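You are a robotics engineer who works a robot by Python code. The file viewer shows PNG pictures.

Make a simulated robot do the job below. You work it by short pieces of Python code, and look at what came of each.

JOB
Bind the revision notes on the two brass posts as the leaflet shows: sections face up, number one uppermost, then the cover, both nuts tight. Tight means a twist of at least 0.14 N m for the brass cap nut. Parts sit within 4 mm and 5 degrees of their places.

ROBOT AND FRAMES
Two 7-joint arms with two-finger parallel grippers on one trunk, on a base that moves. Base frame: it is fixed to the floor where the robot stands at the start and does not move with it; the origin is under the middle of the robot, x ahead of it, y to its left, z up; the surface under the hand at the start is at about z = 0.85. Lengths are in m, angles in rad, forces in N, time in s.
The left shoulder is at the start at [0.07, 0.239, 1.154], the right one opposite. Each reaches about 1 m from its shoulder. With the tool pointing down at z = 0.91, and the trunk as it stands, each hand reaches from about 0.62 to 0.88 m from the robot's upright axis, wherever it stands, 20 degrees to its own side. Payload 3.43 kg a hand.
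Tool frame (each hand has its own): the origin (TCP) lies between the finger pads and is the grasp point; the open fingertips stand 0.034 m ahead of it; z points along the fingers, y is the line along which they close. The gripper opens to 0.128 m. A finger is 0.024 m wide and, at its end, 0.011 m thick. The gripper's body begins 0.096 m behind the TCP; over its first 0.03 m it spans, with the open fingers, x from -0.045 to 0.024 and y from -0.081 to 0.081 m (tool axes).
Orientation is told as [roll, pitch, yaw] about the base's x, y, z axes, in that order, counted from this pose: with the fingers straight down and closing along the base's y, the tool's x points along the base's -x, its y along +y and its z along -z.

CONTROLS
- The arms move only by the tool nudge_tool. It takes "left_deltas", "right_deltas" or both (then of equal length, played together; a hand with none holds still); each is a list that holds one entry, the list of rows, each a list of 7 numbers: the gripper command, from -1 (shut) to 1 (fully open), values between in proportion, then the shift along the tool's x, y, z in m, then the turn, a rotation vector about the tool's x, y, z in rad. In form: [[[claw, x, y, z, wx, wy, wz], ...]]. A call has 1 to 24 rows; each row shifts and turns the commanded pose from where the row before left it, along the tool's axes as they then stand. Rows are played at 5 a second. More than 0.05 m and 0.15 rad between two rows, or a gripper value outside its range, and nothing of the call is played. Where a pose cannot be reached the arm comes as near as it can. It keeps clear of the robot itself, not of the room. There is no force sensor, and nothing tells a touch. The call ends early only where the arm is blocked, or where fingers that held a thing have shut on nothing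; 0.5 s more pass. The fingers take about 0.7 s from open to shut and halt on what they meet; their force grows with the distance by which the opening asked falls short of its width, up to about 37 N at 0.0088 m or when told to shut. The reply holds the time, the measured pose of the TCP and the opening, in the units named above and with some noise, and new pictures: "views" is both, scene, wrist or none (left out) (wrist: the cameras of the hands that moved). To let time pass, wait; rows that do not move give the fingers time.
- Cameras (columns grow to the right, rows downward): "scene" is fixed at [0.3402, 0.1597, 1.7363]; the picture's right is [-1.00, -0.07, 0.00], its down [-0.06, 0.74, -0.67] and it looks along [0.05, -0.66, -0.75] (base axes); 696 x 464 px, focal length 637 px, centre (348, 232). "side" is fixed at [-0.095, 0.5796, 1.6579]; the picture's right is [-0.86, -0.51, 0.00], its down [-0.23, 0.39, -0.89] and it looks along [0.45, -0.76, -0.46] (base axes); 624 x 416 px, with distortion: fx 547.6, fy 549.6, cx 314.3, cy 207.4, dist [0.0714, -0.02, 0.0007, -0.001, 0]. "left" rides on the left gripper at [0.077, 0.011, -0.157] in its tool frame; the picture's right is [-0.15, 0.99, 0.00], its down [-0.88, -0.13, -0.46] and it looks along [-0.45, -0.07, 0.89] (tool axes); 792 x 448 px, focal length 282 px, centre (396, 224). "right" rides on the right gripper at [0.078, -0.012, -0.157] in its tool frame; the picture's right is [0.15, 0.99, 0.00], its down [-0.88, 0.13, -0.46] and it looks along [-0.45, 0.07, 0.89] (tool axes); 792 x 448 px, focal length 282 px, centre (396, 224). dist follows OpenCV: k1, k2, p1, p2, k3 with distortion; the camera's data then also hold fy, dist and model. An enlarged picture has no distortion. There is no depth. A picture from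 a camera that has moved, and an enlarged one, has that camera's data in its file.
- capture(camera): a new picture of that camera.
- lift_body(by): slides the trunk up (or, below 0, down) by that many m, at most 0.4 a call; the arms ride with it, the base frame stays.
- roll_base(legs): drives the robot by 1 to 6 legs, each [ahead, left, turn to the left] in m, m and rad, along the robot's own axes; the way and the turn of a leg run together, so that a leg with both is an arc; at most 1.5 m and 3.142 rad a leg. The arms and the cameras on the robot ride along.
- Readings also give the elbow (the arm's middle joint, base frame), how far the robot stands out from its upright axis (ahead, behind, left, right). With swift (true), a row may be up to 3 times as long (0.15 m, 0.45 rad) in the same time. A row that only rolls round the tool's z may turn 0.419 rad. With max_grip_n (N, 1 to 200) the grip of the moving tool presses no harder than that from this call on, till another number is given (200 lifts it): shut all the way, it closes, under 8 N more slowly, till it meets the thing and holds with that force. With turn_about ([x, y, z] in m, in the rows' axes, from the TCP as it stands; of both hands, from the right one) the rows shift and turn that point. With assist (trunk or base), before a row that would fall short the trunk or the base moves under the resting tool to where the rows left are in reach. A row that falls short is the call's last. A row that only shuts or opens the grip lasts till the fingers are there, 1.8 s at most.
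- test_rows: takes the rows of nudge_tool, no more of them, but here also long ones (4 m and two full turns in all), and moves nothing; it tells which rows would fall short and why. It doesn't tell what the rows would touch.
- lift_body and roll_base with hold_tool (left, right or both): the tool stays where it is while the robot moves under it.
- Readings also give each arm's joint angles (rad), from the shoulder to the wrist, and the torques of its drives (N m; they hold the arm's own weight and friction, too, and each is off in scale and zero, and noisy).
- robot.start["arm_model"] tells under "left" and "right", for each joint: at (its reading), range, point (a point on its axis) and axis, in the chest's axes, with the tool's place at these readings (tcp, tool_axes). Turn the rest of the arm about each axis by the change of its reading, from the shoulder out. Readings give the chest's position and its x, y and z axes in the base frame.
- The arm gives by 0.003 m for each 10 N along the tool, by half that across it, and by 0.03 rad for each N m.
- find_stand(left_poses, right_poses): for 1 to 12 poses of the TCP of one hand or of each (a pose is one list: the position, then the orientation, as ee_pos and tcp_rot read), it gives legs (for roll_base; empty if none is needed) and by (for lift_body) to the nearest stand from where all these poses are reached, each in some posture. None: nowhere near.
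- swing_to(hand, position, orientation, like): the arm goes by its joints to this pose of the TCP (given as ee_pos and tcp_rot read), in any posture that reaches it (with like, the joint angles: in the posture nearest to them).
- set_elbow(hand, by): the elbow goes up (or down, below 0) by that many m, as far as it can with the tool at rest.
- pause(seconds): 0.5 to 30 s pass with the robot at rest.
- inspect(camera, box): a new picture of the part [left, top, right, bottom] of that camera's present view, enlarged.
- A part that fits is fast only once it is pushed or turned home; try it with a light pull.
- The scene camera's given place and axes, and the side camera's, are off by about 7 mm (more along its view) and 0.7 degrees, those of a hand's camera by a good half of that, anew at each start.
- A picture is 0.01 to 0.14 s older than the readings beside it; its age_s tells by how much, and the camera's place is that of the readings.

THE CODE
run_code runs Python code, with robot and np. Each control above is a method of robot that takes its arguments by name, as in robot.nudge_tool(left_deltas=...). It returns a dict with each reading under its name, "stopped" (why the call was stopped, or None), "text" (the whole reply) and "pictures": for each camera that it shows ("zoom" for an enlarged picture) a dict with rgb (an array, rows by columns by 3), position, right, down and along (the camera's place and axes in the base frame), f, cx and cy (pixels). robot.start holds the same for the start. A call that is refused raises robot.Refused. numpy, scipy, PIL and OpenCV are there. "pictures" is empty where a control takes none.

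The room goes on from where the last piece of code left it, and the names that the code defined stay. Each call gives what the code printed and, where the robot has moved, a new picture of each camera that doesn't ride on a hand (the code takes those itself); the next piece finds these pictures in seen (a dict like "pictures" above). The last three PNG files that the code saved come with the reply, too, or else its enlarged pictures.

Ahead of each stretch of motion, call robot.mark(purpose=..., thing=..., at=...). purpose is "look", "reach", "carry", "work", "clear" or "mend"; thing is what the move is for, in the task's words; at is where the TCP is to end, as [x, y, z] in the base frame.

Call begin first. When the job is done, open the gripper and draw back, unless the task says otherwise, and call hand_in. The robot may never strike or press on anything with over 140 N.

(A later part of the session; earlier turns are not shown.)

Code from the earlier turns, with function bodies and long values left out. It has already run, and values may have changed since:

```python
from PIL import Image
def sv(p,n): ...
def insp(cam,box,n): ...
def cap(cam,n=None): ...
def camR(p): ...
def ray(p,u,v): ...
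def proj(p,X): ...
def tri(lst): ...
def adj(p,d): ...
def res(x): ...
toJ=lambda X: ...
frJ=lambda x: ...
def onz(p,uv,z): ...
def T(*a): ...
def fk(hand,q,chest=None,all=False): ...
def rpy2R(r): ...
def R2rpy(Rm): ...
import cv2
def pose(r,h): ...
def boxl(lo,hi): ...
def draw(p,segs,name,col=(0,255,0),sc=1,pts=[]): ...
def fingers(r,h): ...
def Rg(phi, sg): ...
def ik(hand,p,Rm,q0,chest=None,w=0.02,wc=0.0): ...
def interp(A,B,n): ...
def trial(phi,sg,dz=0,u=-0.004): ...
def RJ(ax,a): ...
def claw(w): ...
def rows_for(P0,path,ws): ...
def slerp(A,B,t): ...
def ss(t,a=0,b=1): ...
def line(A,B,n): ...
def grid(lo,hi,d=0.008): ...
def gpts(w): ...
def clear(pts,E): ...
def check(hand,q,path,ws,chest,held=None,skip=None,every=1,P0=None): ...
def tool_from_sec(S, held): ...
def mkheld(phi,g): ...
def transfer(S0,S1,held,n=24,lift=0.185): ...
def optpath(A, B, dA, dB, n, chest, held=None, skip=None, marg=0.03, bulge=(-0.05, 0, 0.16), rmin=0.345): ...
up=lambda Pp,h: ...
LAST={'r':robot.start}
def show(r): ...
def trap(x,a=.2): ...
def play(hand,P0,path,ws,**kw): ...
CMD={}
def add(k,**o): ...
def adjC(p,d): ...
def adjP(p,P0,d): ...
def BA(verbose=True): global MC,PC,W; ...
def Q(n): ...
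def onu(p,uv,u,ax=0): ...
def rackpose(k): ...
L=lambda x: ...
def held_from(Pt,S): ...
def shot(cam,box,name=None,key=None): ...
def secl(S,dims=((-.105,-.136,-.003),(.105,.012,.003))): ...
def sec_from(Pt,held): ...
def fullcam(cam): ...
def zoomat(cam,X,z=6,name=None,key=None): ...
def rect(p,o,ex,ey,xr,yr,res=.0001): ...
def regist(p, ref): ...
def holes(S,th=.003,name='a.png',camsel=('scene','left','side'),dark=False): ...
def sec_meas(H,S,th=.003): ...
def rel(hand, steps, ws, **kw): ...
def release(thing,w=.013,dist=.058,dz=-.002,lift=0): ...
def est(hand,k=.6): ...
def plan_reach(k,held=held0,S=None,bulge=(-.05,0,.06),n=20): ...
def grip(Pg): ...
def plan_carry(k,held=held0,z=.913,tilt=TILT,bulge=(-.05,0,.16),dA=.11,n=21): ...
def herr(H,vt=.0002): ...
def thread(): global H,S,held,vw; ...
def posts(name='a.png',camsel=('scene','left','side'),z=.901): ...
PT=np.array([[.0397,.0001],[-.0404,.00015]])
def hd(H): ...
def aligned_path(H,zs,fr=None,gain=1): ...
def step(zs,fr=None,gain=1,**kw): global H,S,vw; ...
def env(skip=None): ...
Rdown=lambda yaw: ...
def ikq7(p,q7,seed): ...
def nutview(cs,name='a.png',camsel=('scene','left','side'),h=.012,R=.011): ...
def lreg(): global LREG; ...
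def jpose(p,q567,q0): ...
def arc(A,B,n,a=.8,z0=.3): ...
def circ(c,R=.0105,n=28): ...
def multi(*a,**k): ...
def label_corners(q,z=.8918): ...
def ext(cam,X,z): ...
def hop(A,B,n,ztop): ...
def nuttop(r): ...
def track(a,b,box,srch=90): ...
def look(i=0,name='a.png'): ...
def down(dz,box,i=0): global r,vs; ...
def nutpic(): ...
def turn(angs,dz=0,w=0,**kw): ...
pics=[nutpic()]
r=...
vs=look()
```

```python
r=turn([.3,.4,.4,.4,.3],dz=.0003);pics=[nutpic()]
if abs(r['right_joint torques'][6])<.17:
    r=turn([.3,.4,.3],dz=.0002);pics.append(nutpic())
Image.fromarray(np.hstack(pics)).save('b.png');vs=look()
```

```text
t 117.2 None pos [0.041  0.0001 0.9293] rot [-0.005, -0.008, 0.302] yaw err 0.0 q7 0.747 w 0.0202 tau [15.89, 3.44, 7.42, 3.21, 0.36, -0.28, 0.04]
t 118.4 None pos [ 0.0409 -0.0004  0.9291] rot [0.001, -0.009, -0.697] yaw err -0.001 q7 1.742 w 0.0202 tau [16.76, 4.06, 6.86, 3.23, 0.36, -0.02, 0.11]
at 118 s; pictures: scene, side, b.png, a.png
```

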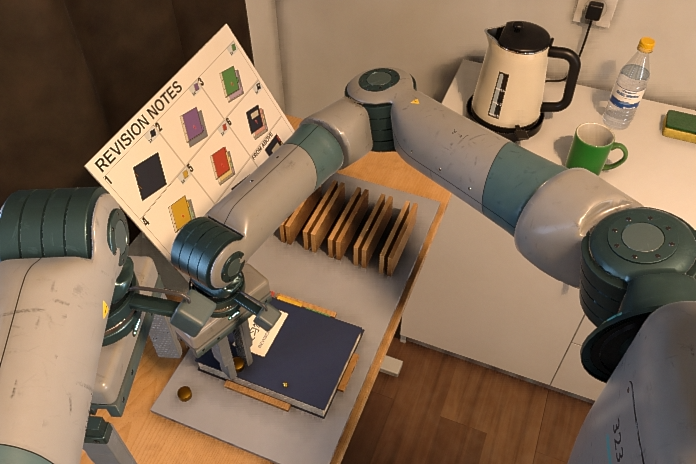

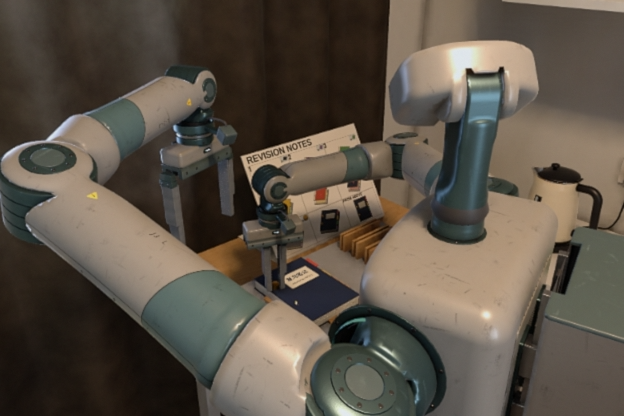

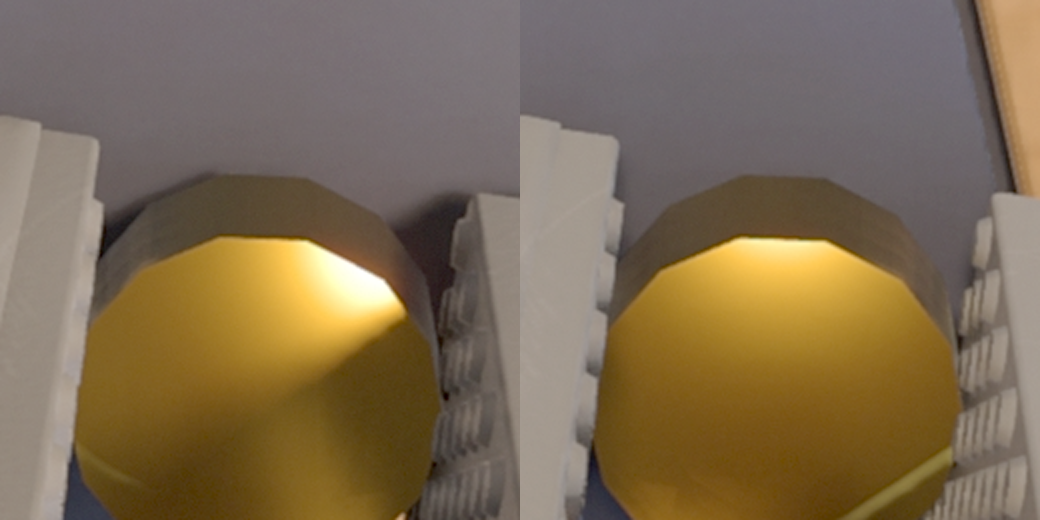

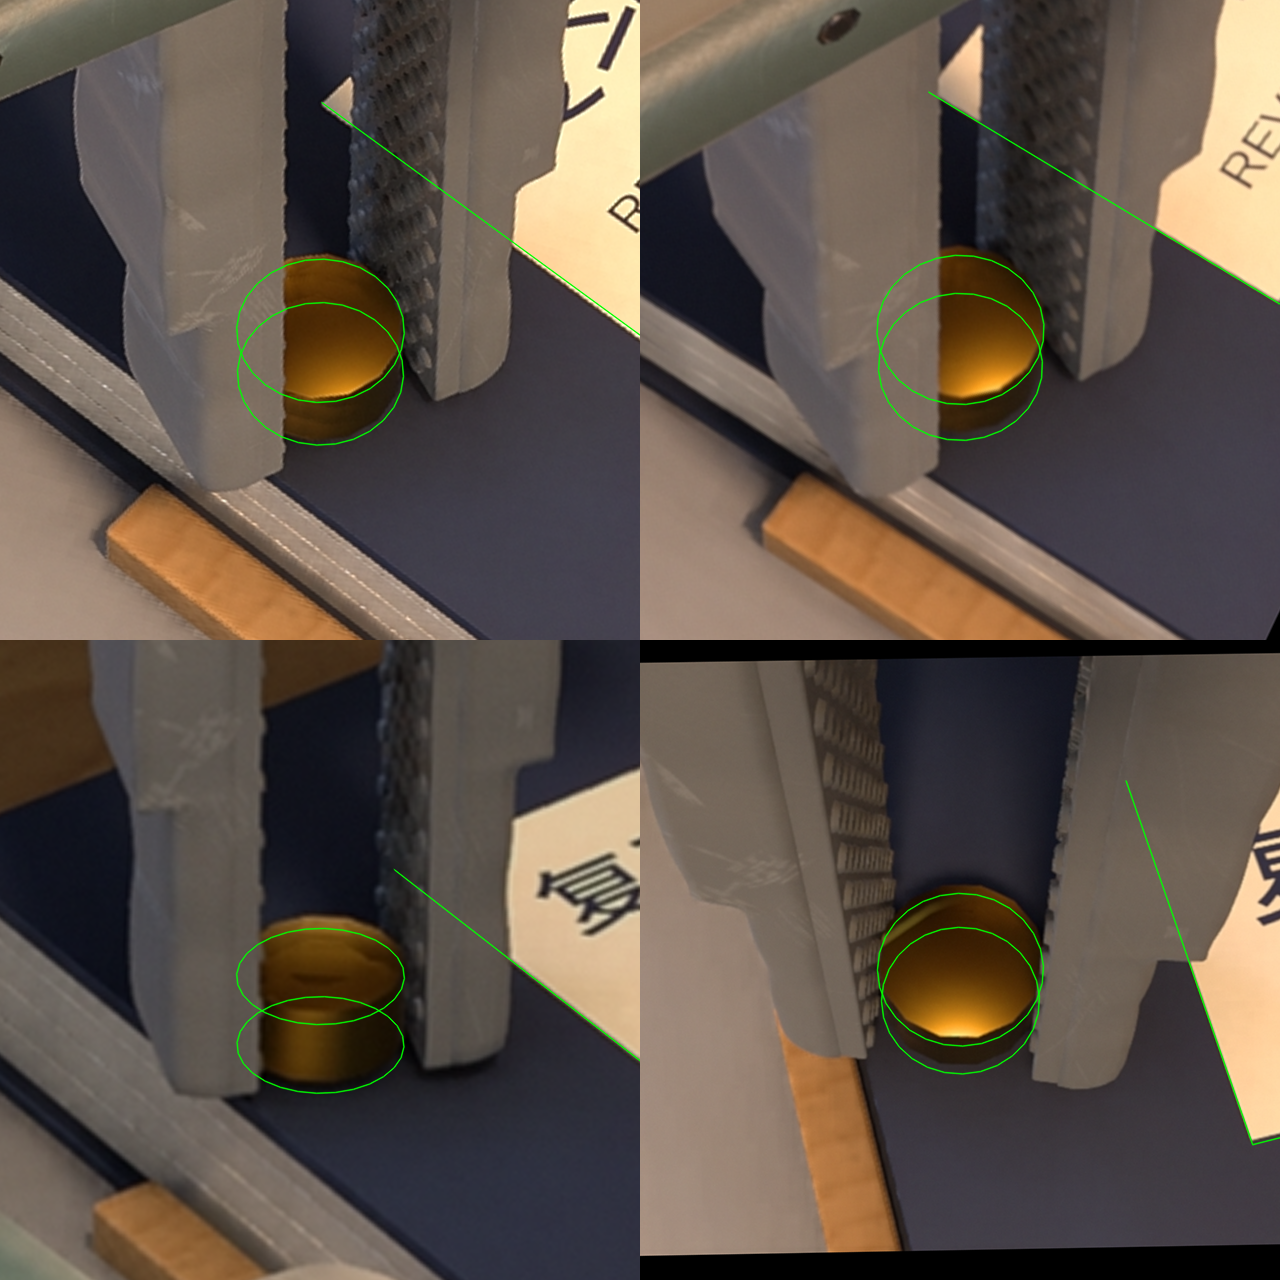

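```python
r=turn([.3,.3]);pics=[nutpic()]
if abs(r['right_joint torques'][6])<.25:
    r=turn([.3,.25]);pics.append(nutpic())
Image.fromarray(np.hstack(pics)).save('b.png');vs=look()
```

```text
t 119.4 None pos [ 0.0407 -0.0005  0.929 ] rot [0.003, -0.006, -1.299] yaw err 0.002 q7 2.342 w 0.0202 tau [16.92, 4.08, 7.56, 2.75, -0.1, 0.05, 0.03]
t 120.5 None pos [ 0.0398 -0.0004  0.9295] rot [0.009, -0.007, -1.854] yaw err 0.005 q7 2.896 w 0.0202 tau [16.86, 3.53, 8.5, 2.87, -0.03, 0.55, 0.02]
at 121 s; pictures: scene, side, b.png, a.png
```

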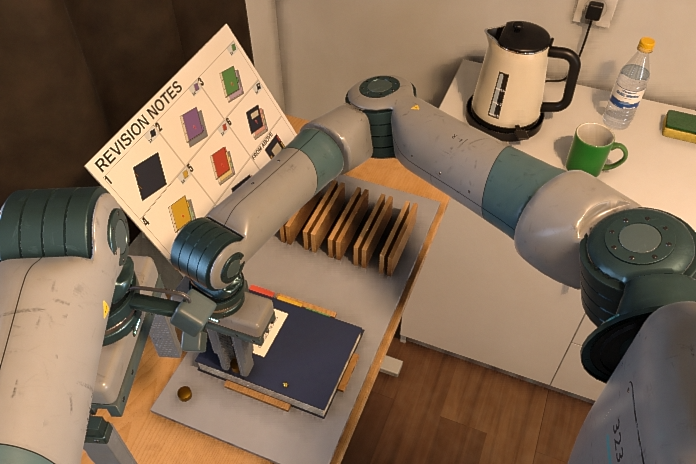

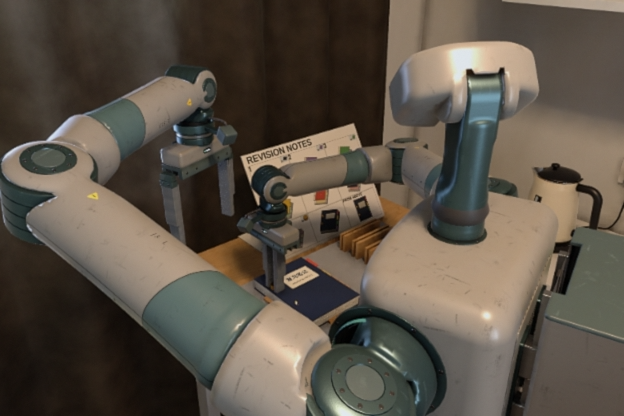

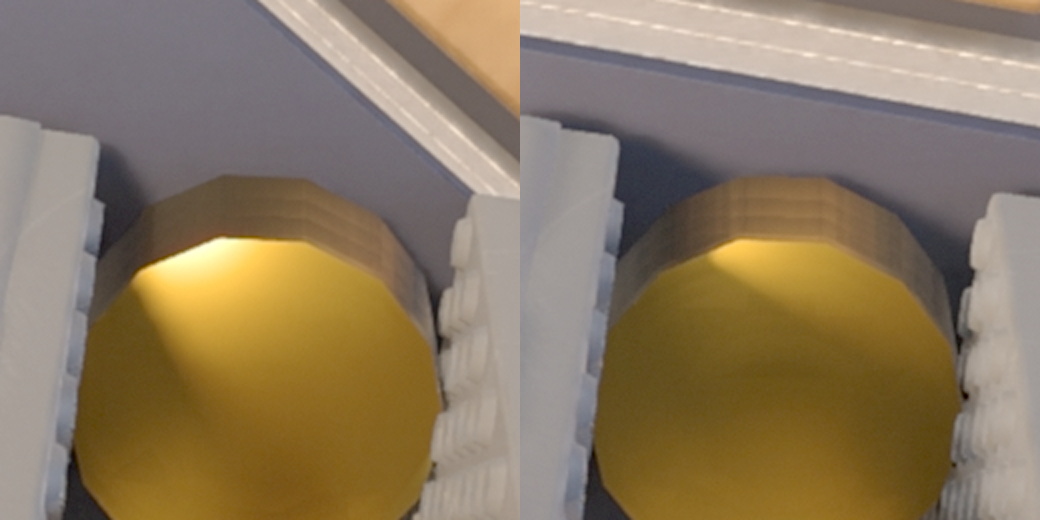

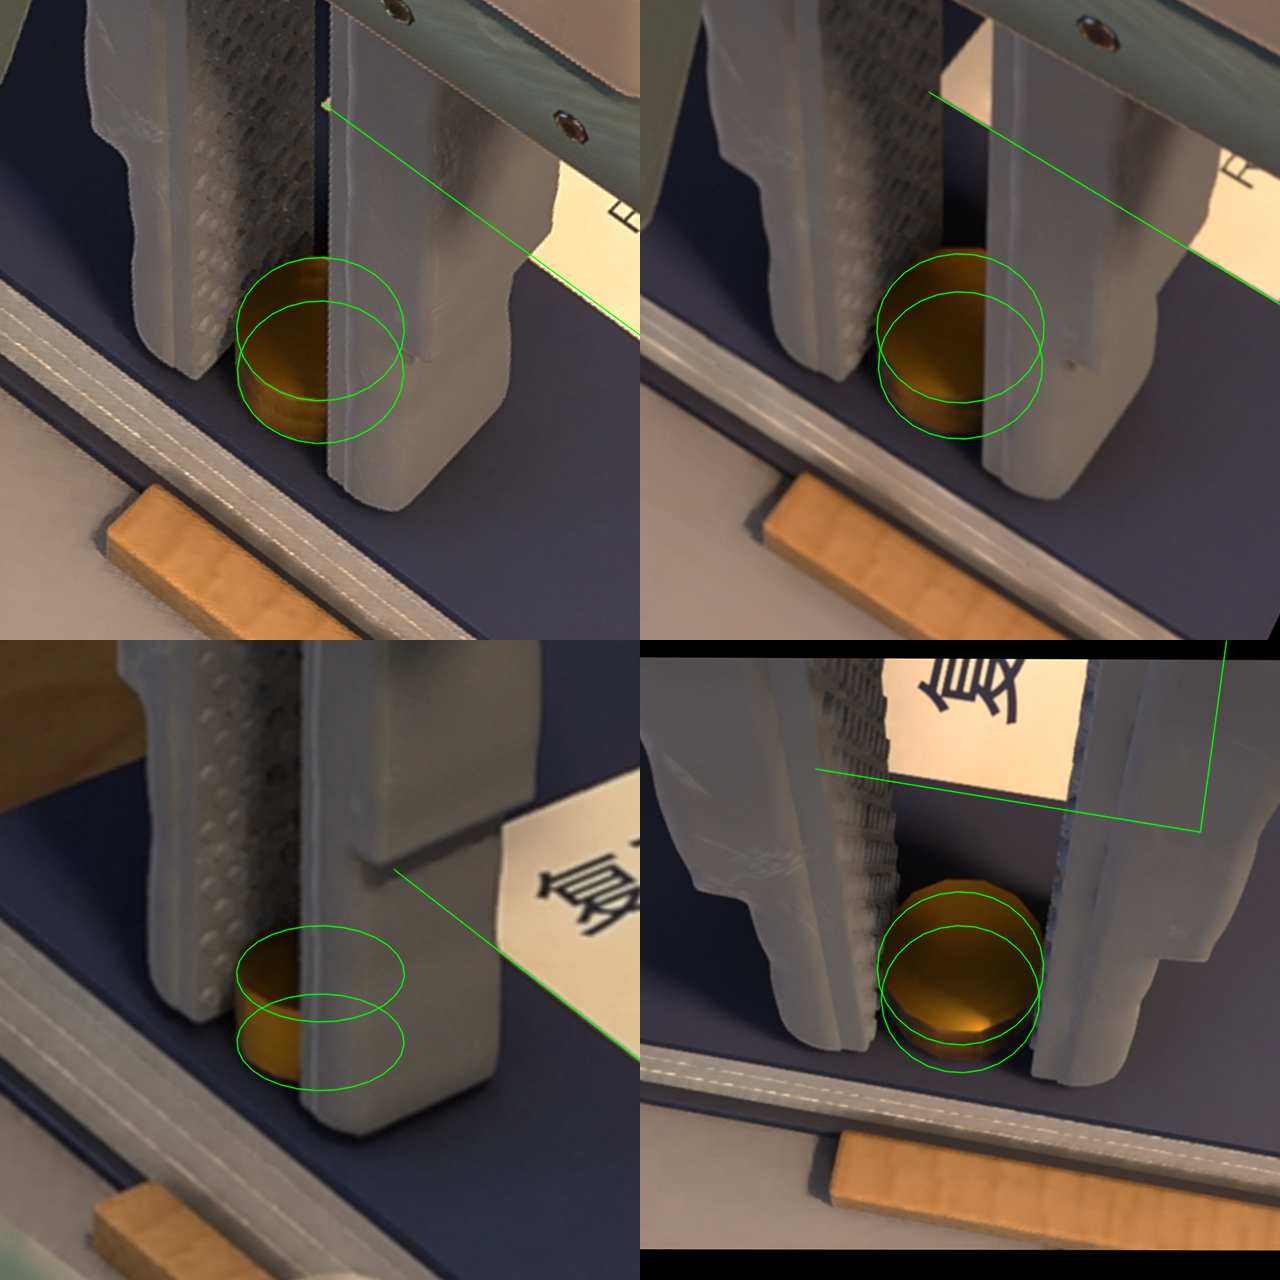

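```python
robot.mark(purpose='work',thing='first brass cap nut',at=L(frJ([*PT[0],.929])))
def unwind(total,lift):
    n=int(np.ceil(total/.4));a=total/n
    rows=[[-1,0,0,-lift,0,0,0],[claw(.031),0,0,0,0,0,0]]+[[claw(.031),0,0,0,0,0,-a]]*n
    r=robot.nudge_tool(right_deltas=[rows]);LAST['r']=r;p,Rm=pose(r,'right')
    print('t',r['time_s'],r['stopped'],'pos',toJ(p),'rot',r['right_tcp_rot'],'q7',r['right_joint angles'][6],'w',r['right_width'],'tau',r['right_joint torques']);return r
r=unwind(5.6,.0028)
pics=[nutpic()];Image.fromarray(np.hstack(pics)).save('b.png');vs=look()
```

```text
t 124.5 None pos [0.0394 0.0001 0.9308] rot [0.002, 0.001, -2.536] q7 -2.69 w 0.0309 tau [19.27, 2.97, 9.55, 2.1, -0.09, -0.01, -0.01]
at 125 s; pictures: scene, side, b.png, a.png
```

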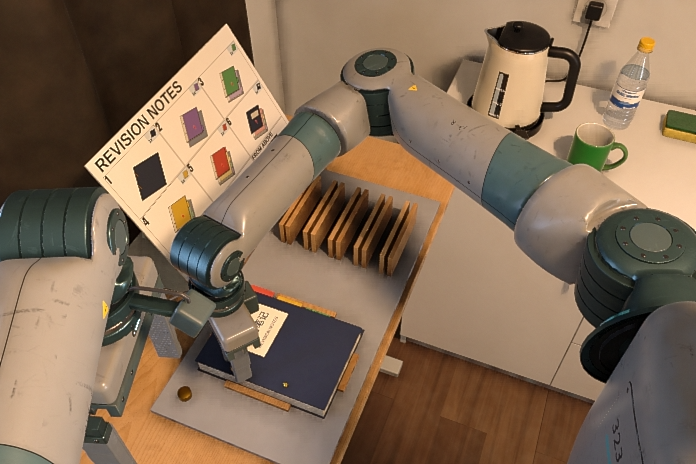

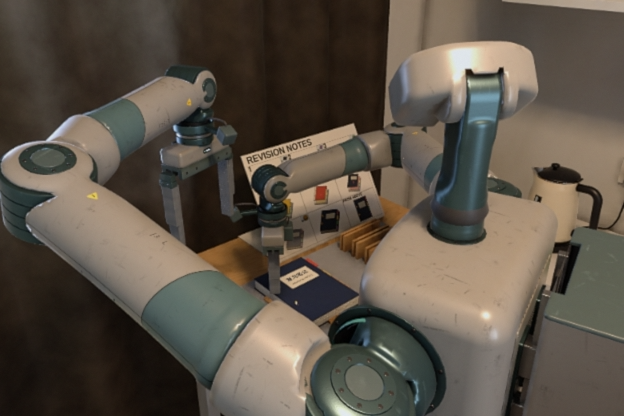

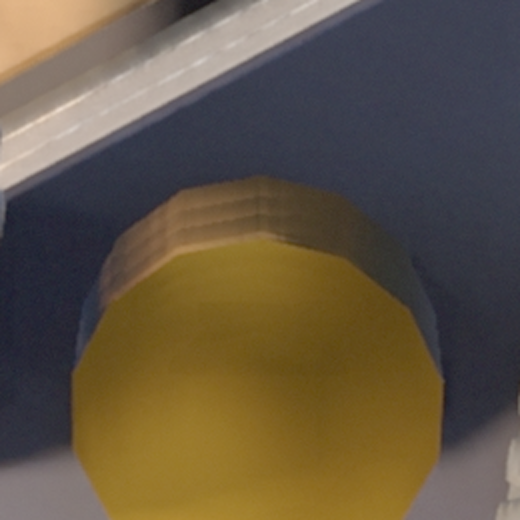

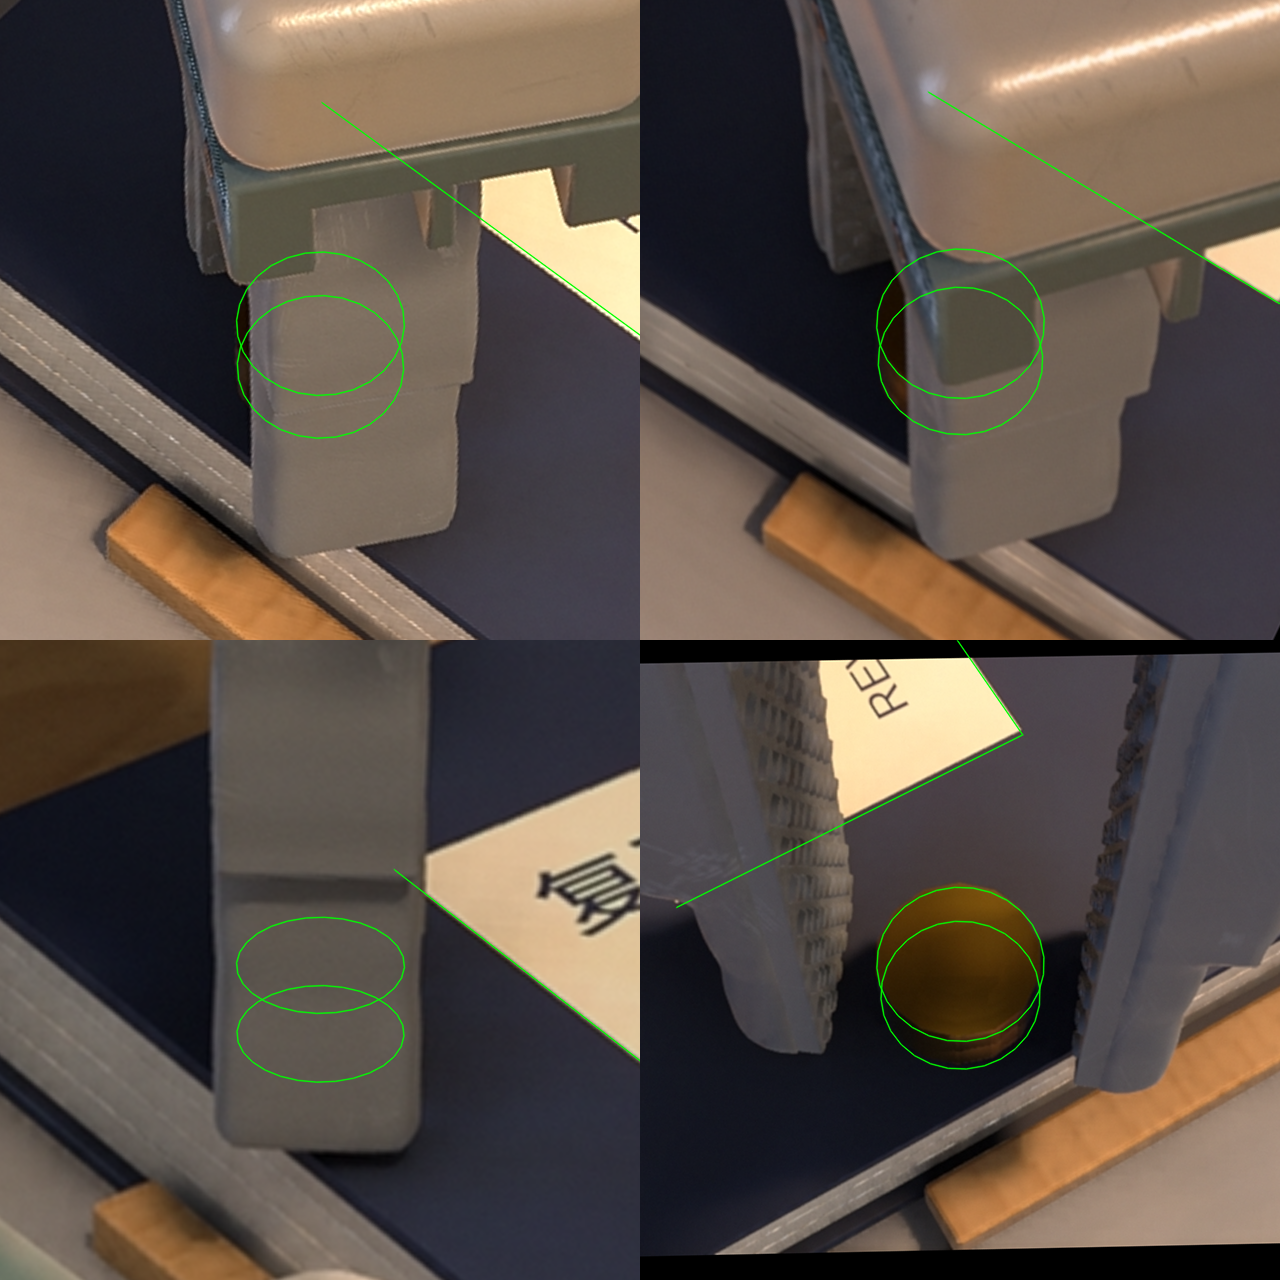

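```python
from scipy.ndimage import map_coordinates
from scipy.optimize import minimize
def facet():
    p=robot.inspect(camera='right',box=[330,160,462,235])['pictures']['zoom'];im=np.asarray(p['rgb']).astype(np.float32)
    g=cv2.GaussianBlur(np.log(im+12),(0,0),1.1);gx=cv2.Sobel(g,cv2.CV_32F,1,0);gy=cv2.Sobel(g,cv2.CV_32F,0,1)
    E=np.sqrt((gx**2+gy**2).sum(2));E=np.sqrt(E)
    def poly(x):
        a=x[0]+np.arange(15)*2*np.pi/14;return np.stack([x[1]+x[3]*np.cos(a),x[2]+x[4]*np.sin(a)],1)
    def sc(x):
        v=poly(x);t=np.linspace(0,1,12,endpoint=False)[None,:,None];s=(v[:-1,None]*(1-t)+v[1:,None]*t).reshape(-1,2);return -map_coordinates(E,[s[:,1],s[:,0]],order=1).mean()
    best=min((minimize(lambda y:sc(y*[.05,1,1,1,1]),[ph/.05,384+dx,265+dy,94,86.5],method='Powell',bounds=[(-10,20),(376,392),(257,273),(92,96),(84.5,88.5)]) for ph in(0,.15,.3) for dx,dy in((0,0),)),key=lambda s:s.fun)
    x=best.x*[.05,1,1,1,1];vis=cv2.resize((np.clip(im[130:370,264:504]/255,0,1)**.55*255).astype(np.uint8),None,fx=1.5,fy=1.5,interpolation=cv2.INTER_CUBIC)
    for v in poly(x): cv2.circle(vis,(int((v[0]-264+.5)*1.5),int((v[1]-130+.5)*1.5)),2,(255,0,0),-1)
    return x[0]%(2*np.pi/14),vis
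wrap14=lambda d:(d+np.pi/14)%(2*np.pi/14)-np.pi/14
def stroke(steps,dz=.00013):
    ph0,v=facet();pics=[v];tot=0
    for s in steps:
        r=turn(s,dz=dz*sum(s));tot+=sum(s);ph,v=facet();pics.append(v);print('   total',round(tot,2),'slip',round(wrap14(ph-ph0),3))
        if abs(wrap14(ph-ph0))>.05 or abs(r['right_joint torques'][6])>.2 or r['stopped']: break
    while len(pics)%3: pics.append(pics[0]*0)
    Image.fromarray(np.vstack([np.hstack(pics[i:i+3]) for i in range(0,len(pics),3)])).save('b.png')
r=rel('right',[(0,0,-.0005)],0)
stroke([[.36,.4,.36]]*5);vs=look()
```

```text
t 125.7 stopped None | pos J [0.0395 0.0002 0.9303] err mm [ 0.1  0.  -0. ] rot err [-0.004  0.003  0.002] w 0.0203
  q [1.464, 0.955, -1.632, 2.004, 1.447, -1.466, -2.691] tau [19.8, 1.93, 9.13, 2.64, -0.19, -0.25, 0.11] chest [0.0057, -0.0008, 1.2388]
t 126.9 None pos [ 0.0387 -0.0001  0.9303] rot [0.005, 0.002, 2.631] yaw err -0.002 q7 -1.574 w 0.0203 tau [19.01, 2.79, 8.52, 2.25, 0.04, -0.29, 0.06]
   total 1.12 slip -0.027
t 128.1 None pos [0.0388 0.0002 0.9301] rot [-0.002, 0.003, 1.504] yaw err 0.007 q7 -0.45 w 0.0203 tau [18.73, 3.04, 9.33, 2.18, 0.13, -0.31, 0.07]
   total 2.24 slip -0.012
t 129.4 None pos [0.0391 0.     0.93  ] rot [-0.008, 0.0, 0.387] yaw err -0.003 q7 0.663 w 0.0203 tau [18.67, 3.45, 8.79, 2.16, 0.06, -0.24, 0.04]
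   total 3.36 slip -0.024
t 130.6 None pos [ 0.0392 -0.0002  0.9298] rot [-0.006, -0.006, -0.729] yaw err -0.004 q7 1.777 w 0.0203 tau [18.34, 3.75, 9.19, 2.41, -0.03, -0.2, 0.13]
   total 4.48 slip -0.027
t 131.8 None pos [ 0.0393 -0.0004  0.9288] rot [0.002, -0.004, -1.855] yaw err 0.006 q7 2.894 w 0.0203 tau [19.21, 4.65, 9.46, 2.97, -0.16, -0.19, 0.08]
   total 5.6 slip -0.032
at 132 s; pictures: scene, side, b.png, a.png
```

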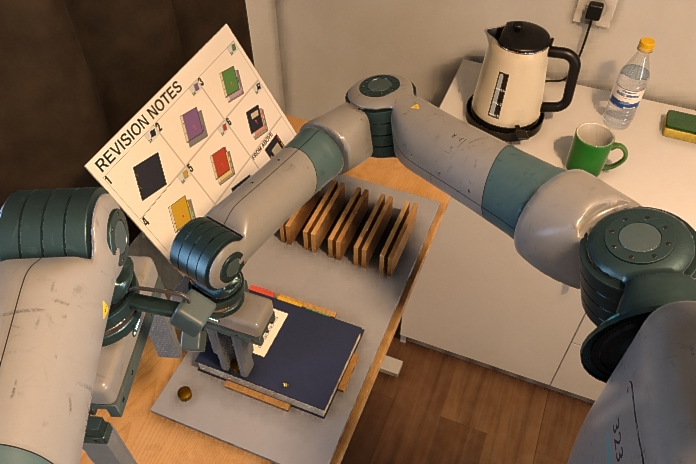

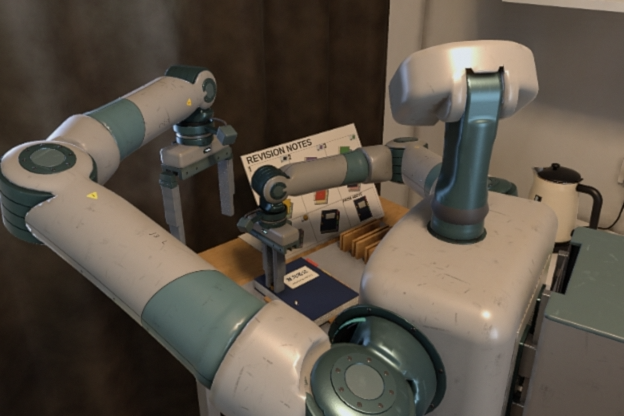

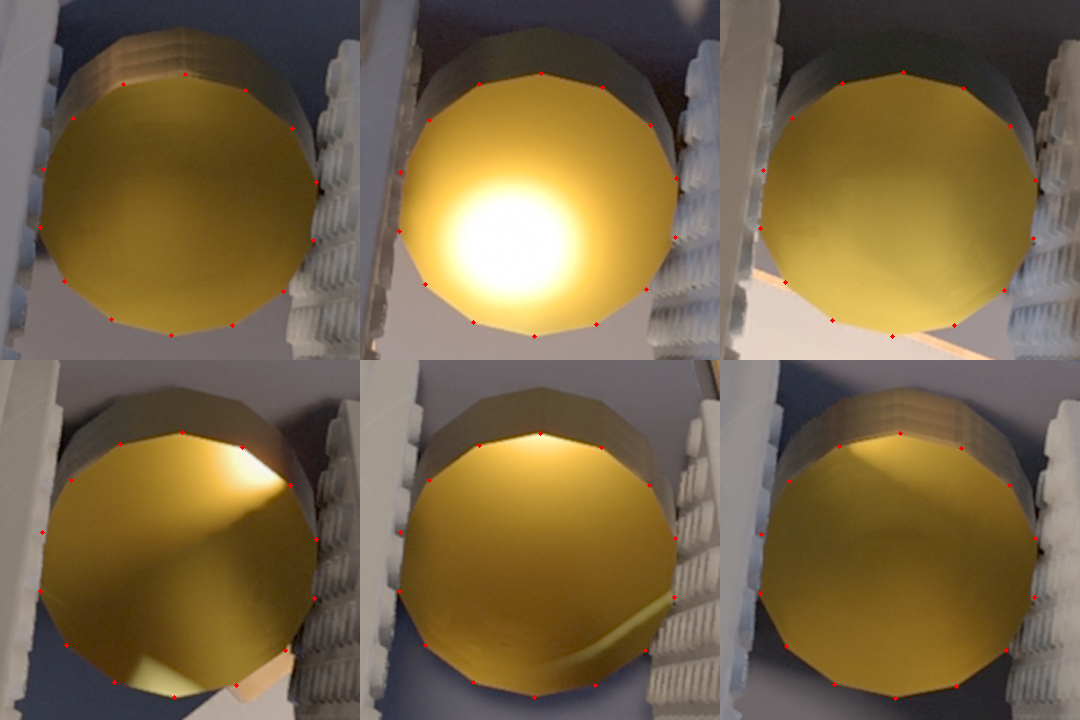

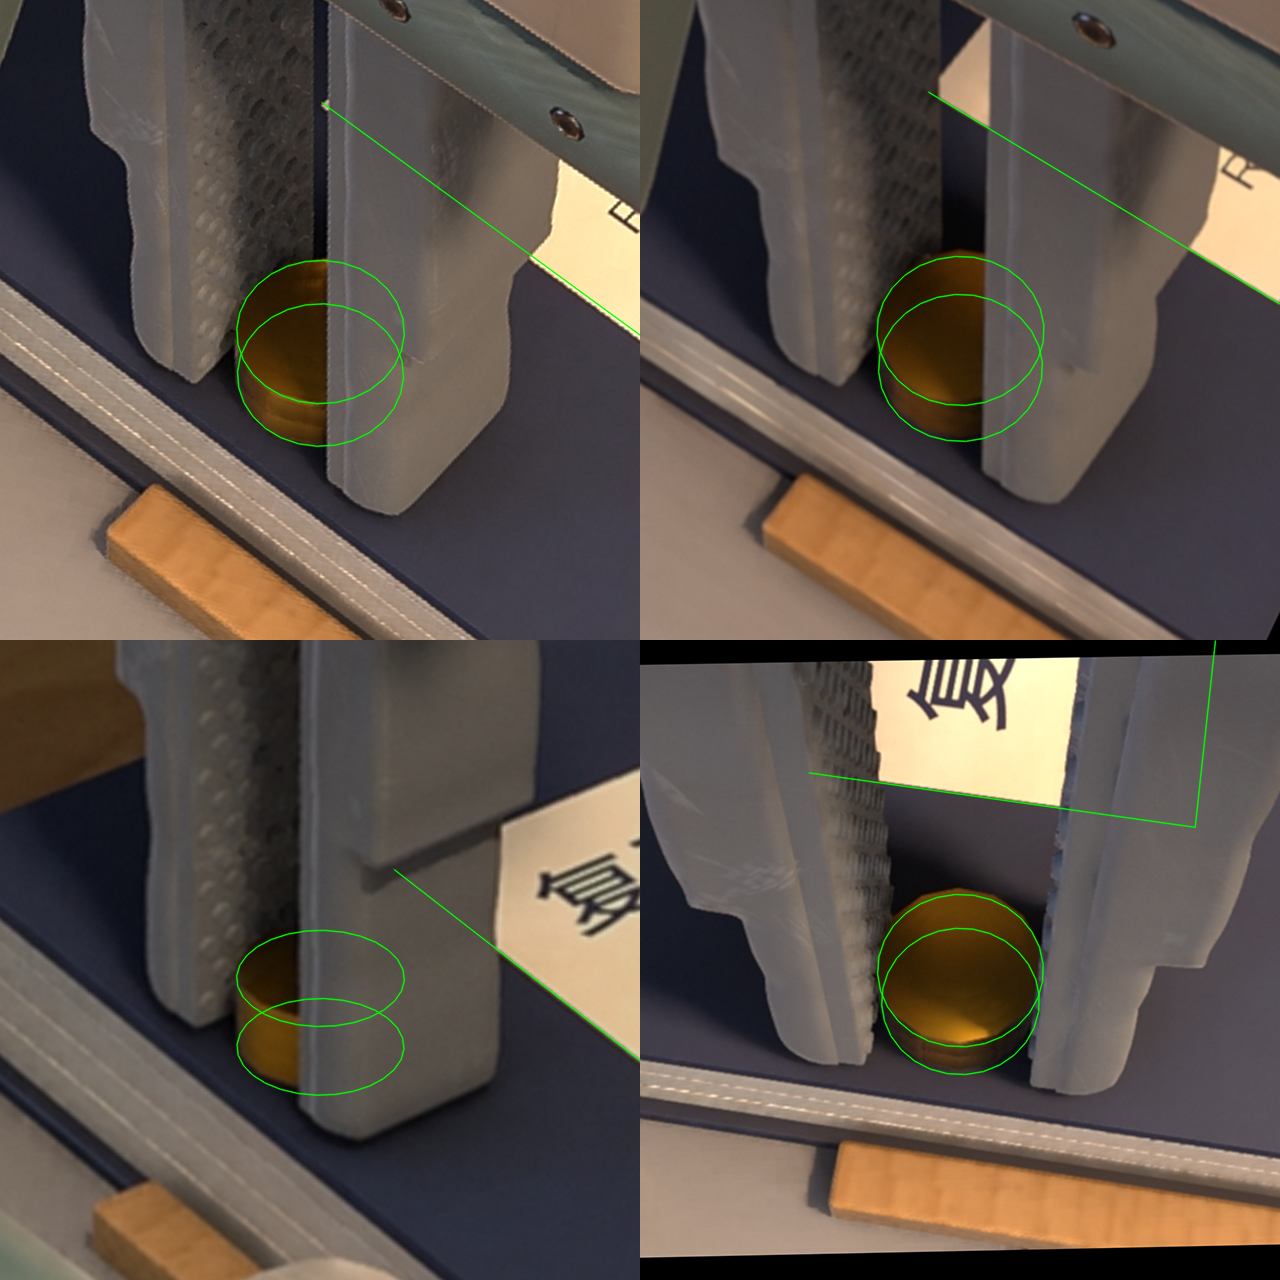

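```python
r=unwind(5.6,.0)
r=rel('right',[(0,0,0)],0)
stroke([[.36,.4,.36]]*5);vs=look()
```

```text
t 135.6 None pos [ 0.0393 -0.0009  0.9289] rot [0.007, 0.004, -2.536] q7 -2.688 w 0.031 tau [19.21, 2.91, 9.21, 2.79, -0.15, -0.13, 0.06]
t 137.0 stopped None | pos J [ 0.0392 -0.0009  0.9287] err mm [-0.1 -0.  -0.2] rot err [0.001 0.004 0.   ] w 0.0202
  q [1.447, 0.96, -1.62, 2.007, 1.435, -1.464, -2.69] tau [20.48, 2.16, 10.4, 2.85, -0.07, -0.19, 0.04] chest [0.005, -0.0025, 1.2402]
t 138.2 None pos [ 0.0392 -0.0006  0.9286] rot [-0.002, 0.004, 2.625] yaw err 0.002 q7 -1.569 w 0.0202 tau [20.95, 2.63, 10.59, 1.95, -0.08, -0.22, 0.05]
   total 1.12 slip -0.005
t 139.4 None pos [ 0.0394 -0.0002  0.9284] rot [-0.002, -0.001, 1.505] yaw err 0.0 q7 -0.454 w 0.0202 tau [19.38, 4.12, 9.62, 3.39, 0.28, -0.48, 0.13]
   total 2.24 slip -0.011
t 140.6 None pos [ 0.0399 -0.0004  0.9283] rot [-0.003, -0.003, 0.382] yaw err 0.003 q7 0.667 w 0.0202 tau [19.53, 4.36, 10.25, 3.38, 0.45, -0.59, 0.1]
   total 3.36 slip -0.003
t 141.8 None pos [ 0.0396 -0.0002  0.9286] rot [-0.002, -0.006, -0.734] yaw err -0.004 q7 1.78 w 0.0202 tau [19.06, 4.42, 10.23, 3.56, 0.49, -0.49, 0.08]
   total 4.48 slip -0.012
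t 143.1 None pos [ 0.0393 -0.0004  0.9288] rot [0.004, -0.004, -1.852] yaw err -0.002 q7 2.896 w 0.0201 tau [21.07, 3.61, 11.06, 2.9, -0.16, 0.06, 0.04]
   total 5.6 slip -0.014
at 143 s; pictures: scene, side, b.png, a.png
```

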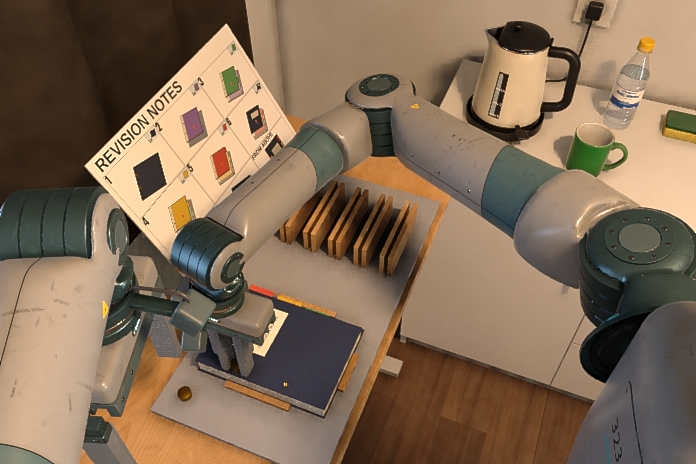

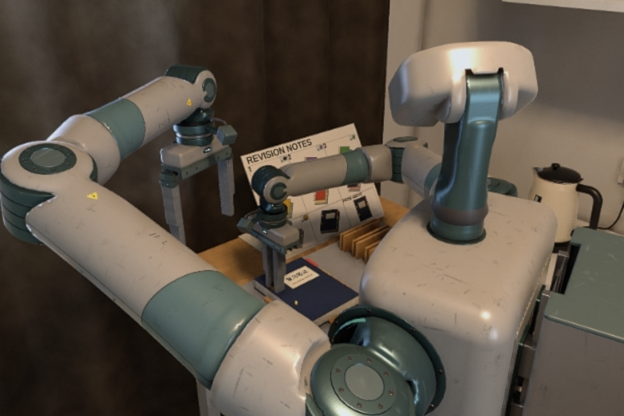

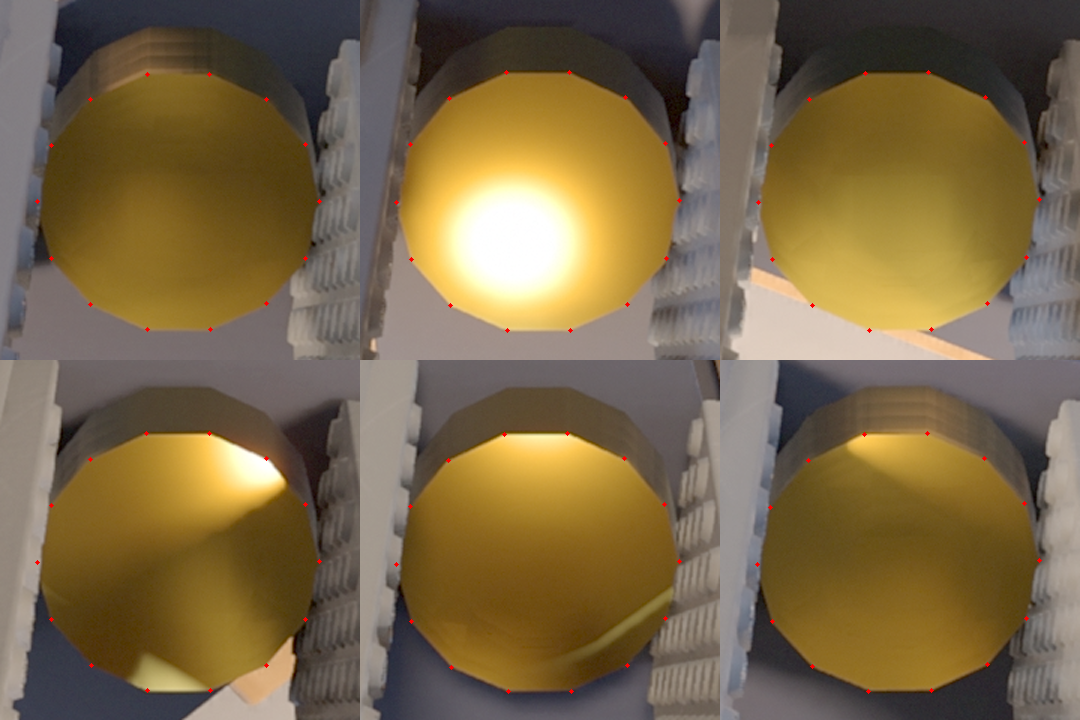

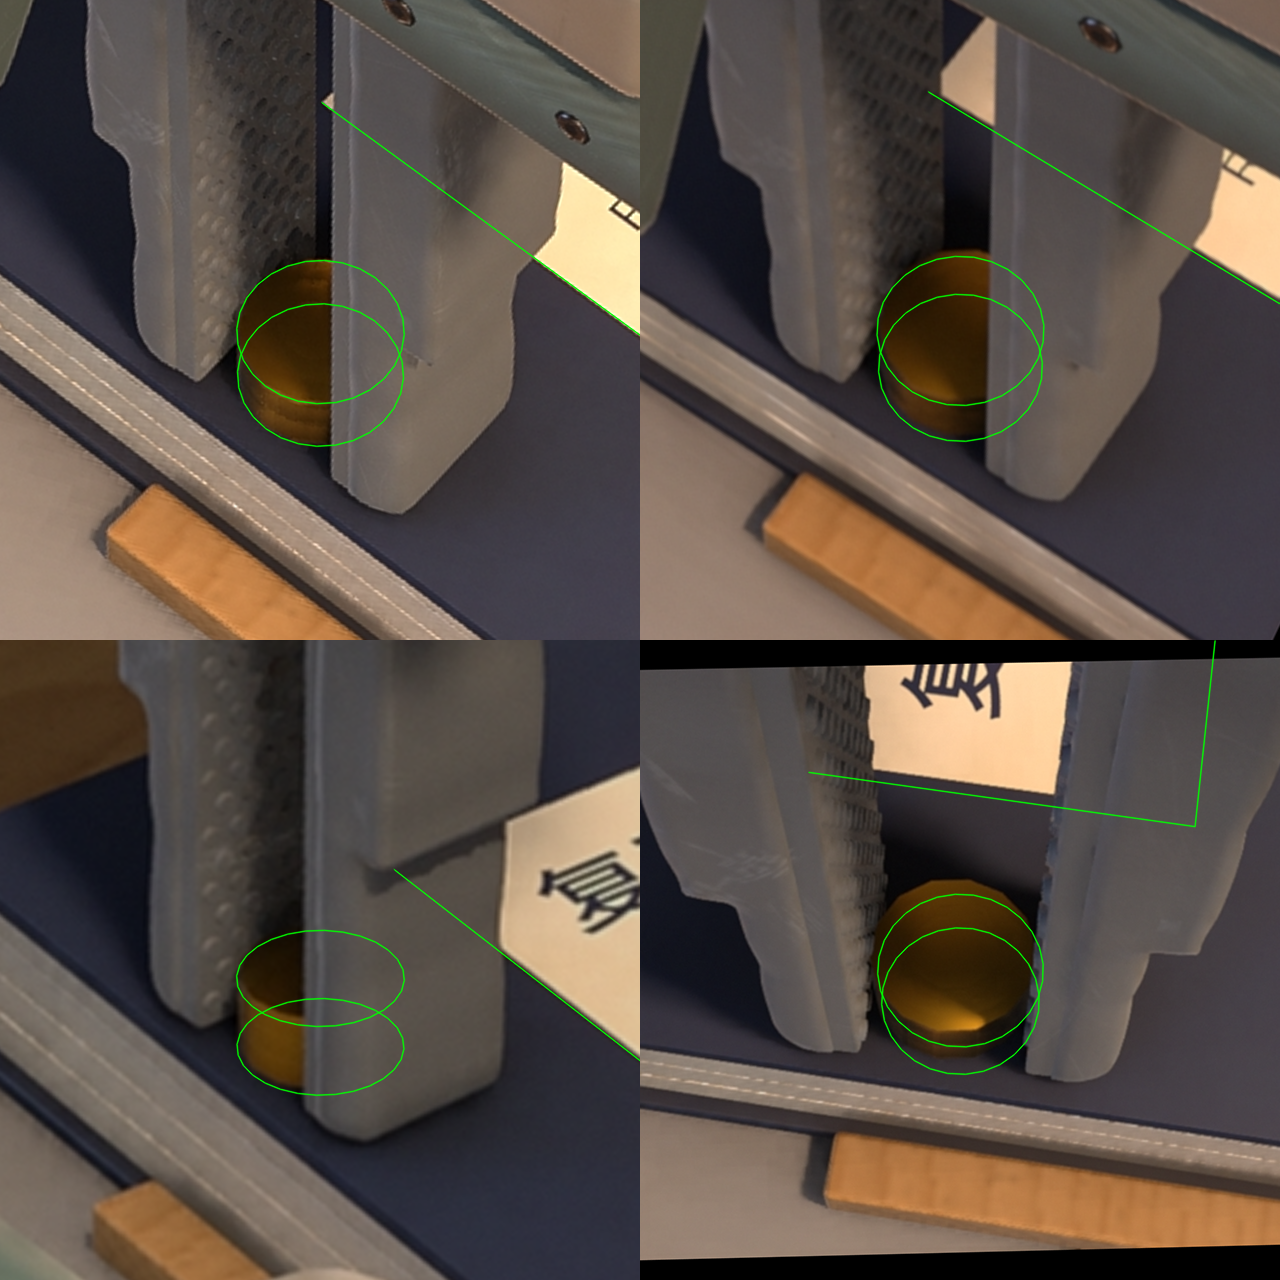

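```python
r=unwind(5.6,.0)
r=rel('right',[(0,.0003,0)],0)
STEPS=[[.4,.41,.41,.4,.4],[.4,.41,.41,.4,.4],[.39]*4]
stroke(STEPS);vs=look()
```

```text
t 147.1 None pos [ 0.0388 -0.0002  0.9307] rot [0.002, 0.002, -2.535] q7 -2.69 w 0.0313 tau [19.51, 2.95, 9.22, 2.25, -0.05, -0.04, 0.07]
t 148.8 stopped None | pos J [ 0.0388 -0.0002  0.9309] err mm [ 0.  -0.3  0.2] rot err [-0.003 -0.    -0.   ] w 0.0203
  q [1.47, 0.958, -1.641, 2.007, 1.445, -1.459, -2.69] tau [18.34, 2.16, 8.7, 1.71, -0.13, 0.02, 0.0] chest [0.0049, -0.0016, 1.2394]
t 150.4 None pos [ 0.0393 -0.0004  0.9294] rot [0.0, 0.001, 1.728] yaw err 0.0 q7 -0.675 w 0.0202 tau [17.55, 4.31, 7.9, 2.15, -0.08, -0.68, 0.06]
   total 2.02 slip 0.016
t 152.0 None pos [ 0.0399 -0.0005  0.9293] rot [-0.004, -0.009, -0.294] yaw err 0.002 q7 1.344 w 0.0202 tau [17.01, 4.79, 7.72, 3.7, 0.52, -0.52, 0.03]
   total 4.04 slip -0.002
t 153.4 None pos [ 0.0395 -0.001   0.9291] rot [0.002, -0.009, -1.854] yaw err 0.0 q7 2.894 w 0.0202 tau [17.47, 3.03, 8.06, 2.77, 0.27, 0.17, 0.03]
   total 5.6 slip -0.025
at 153 s; pictures: scene, side, b.png, a.png
```

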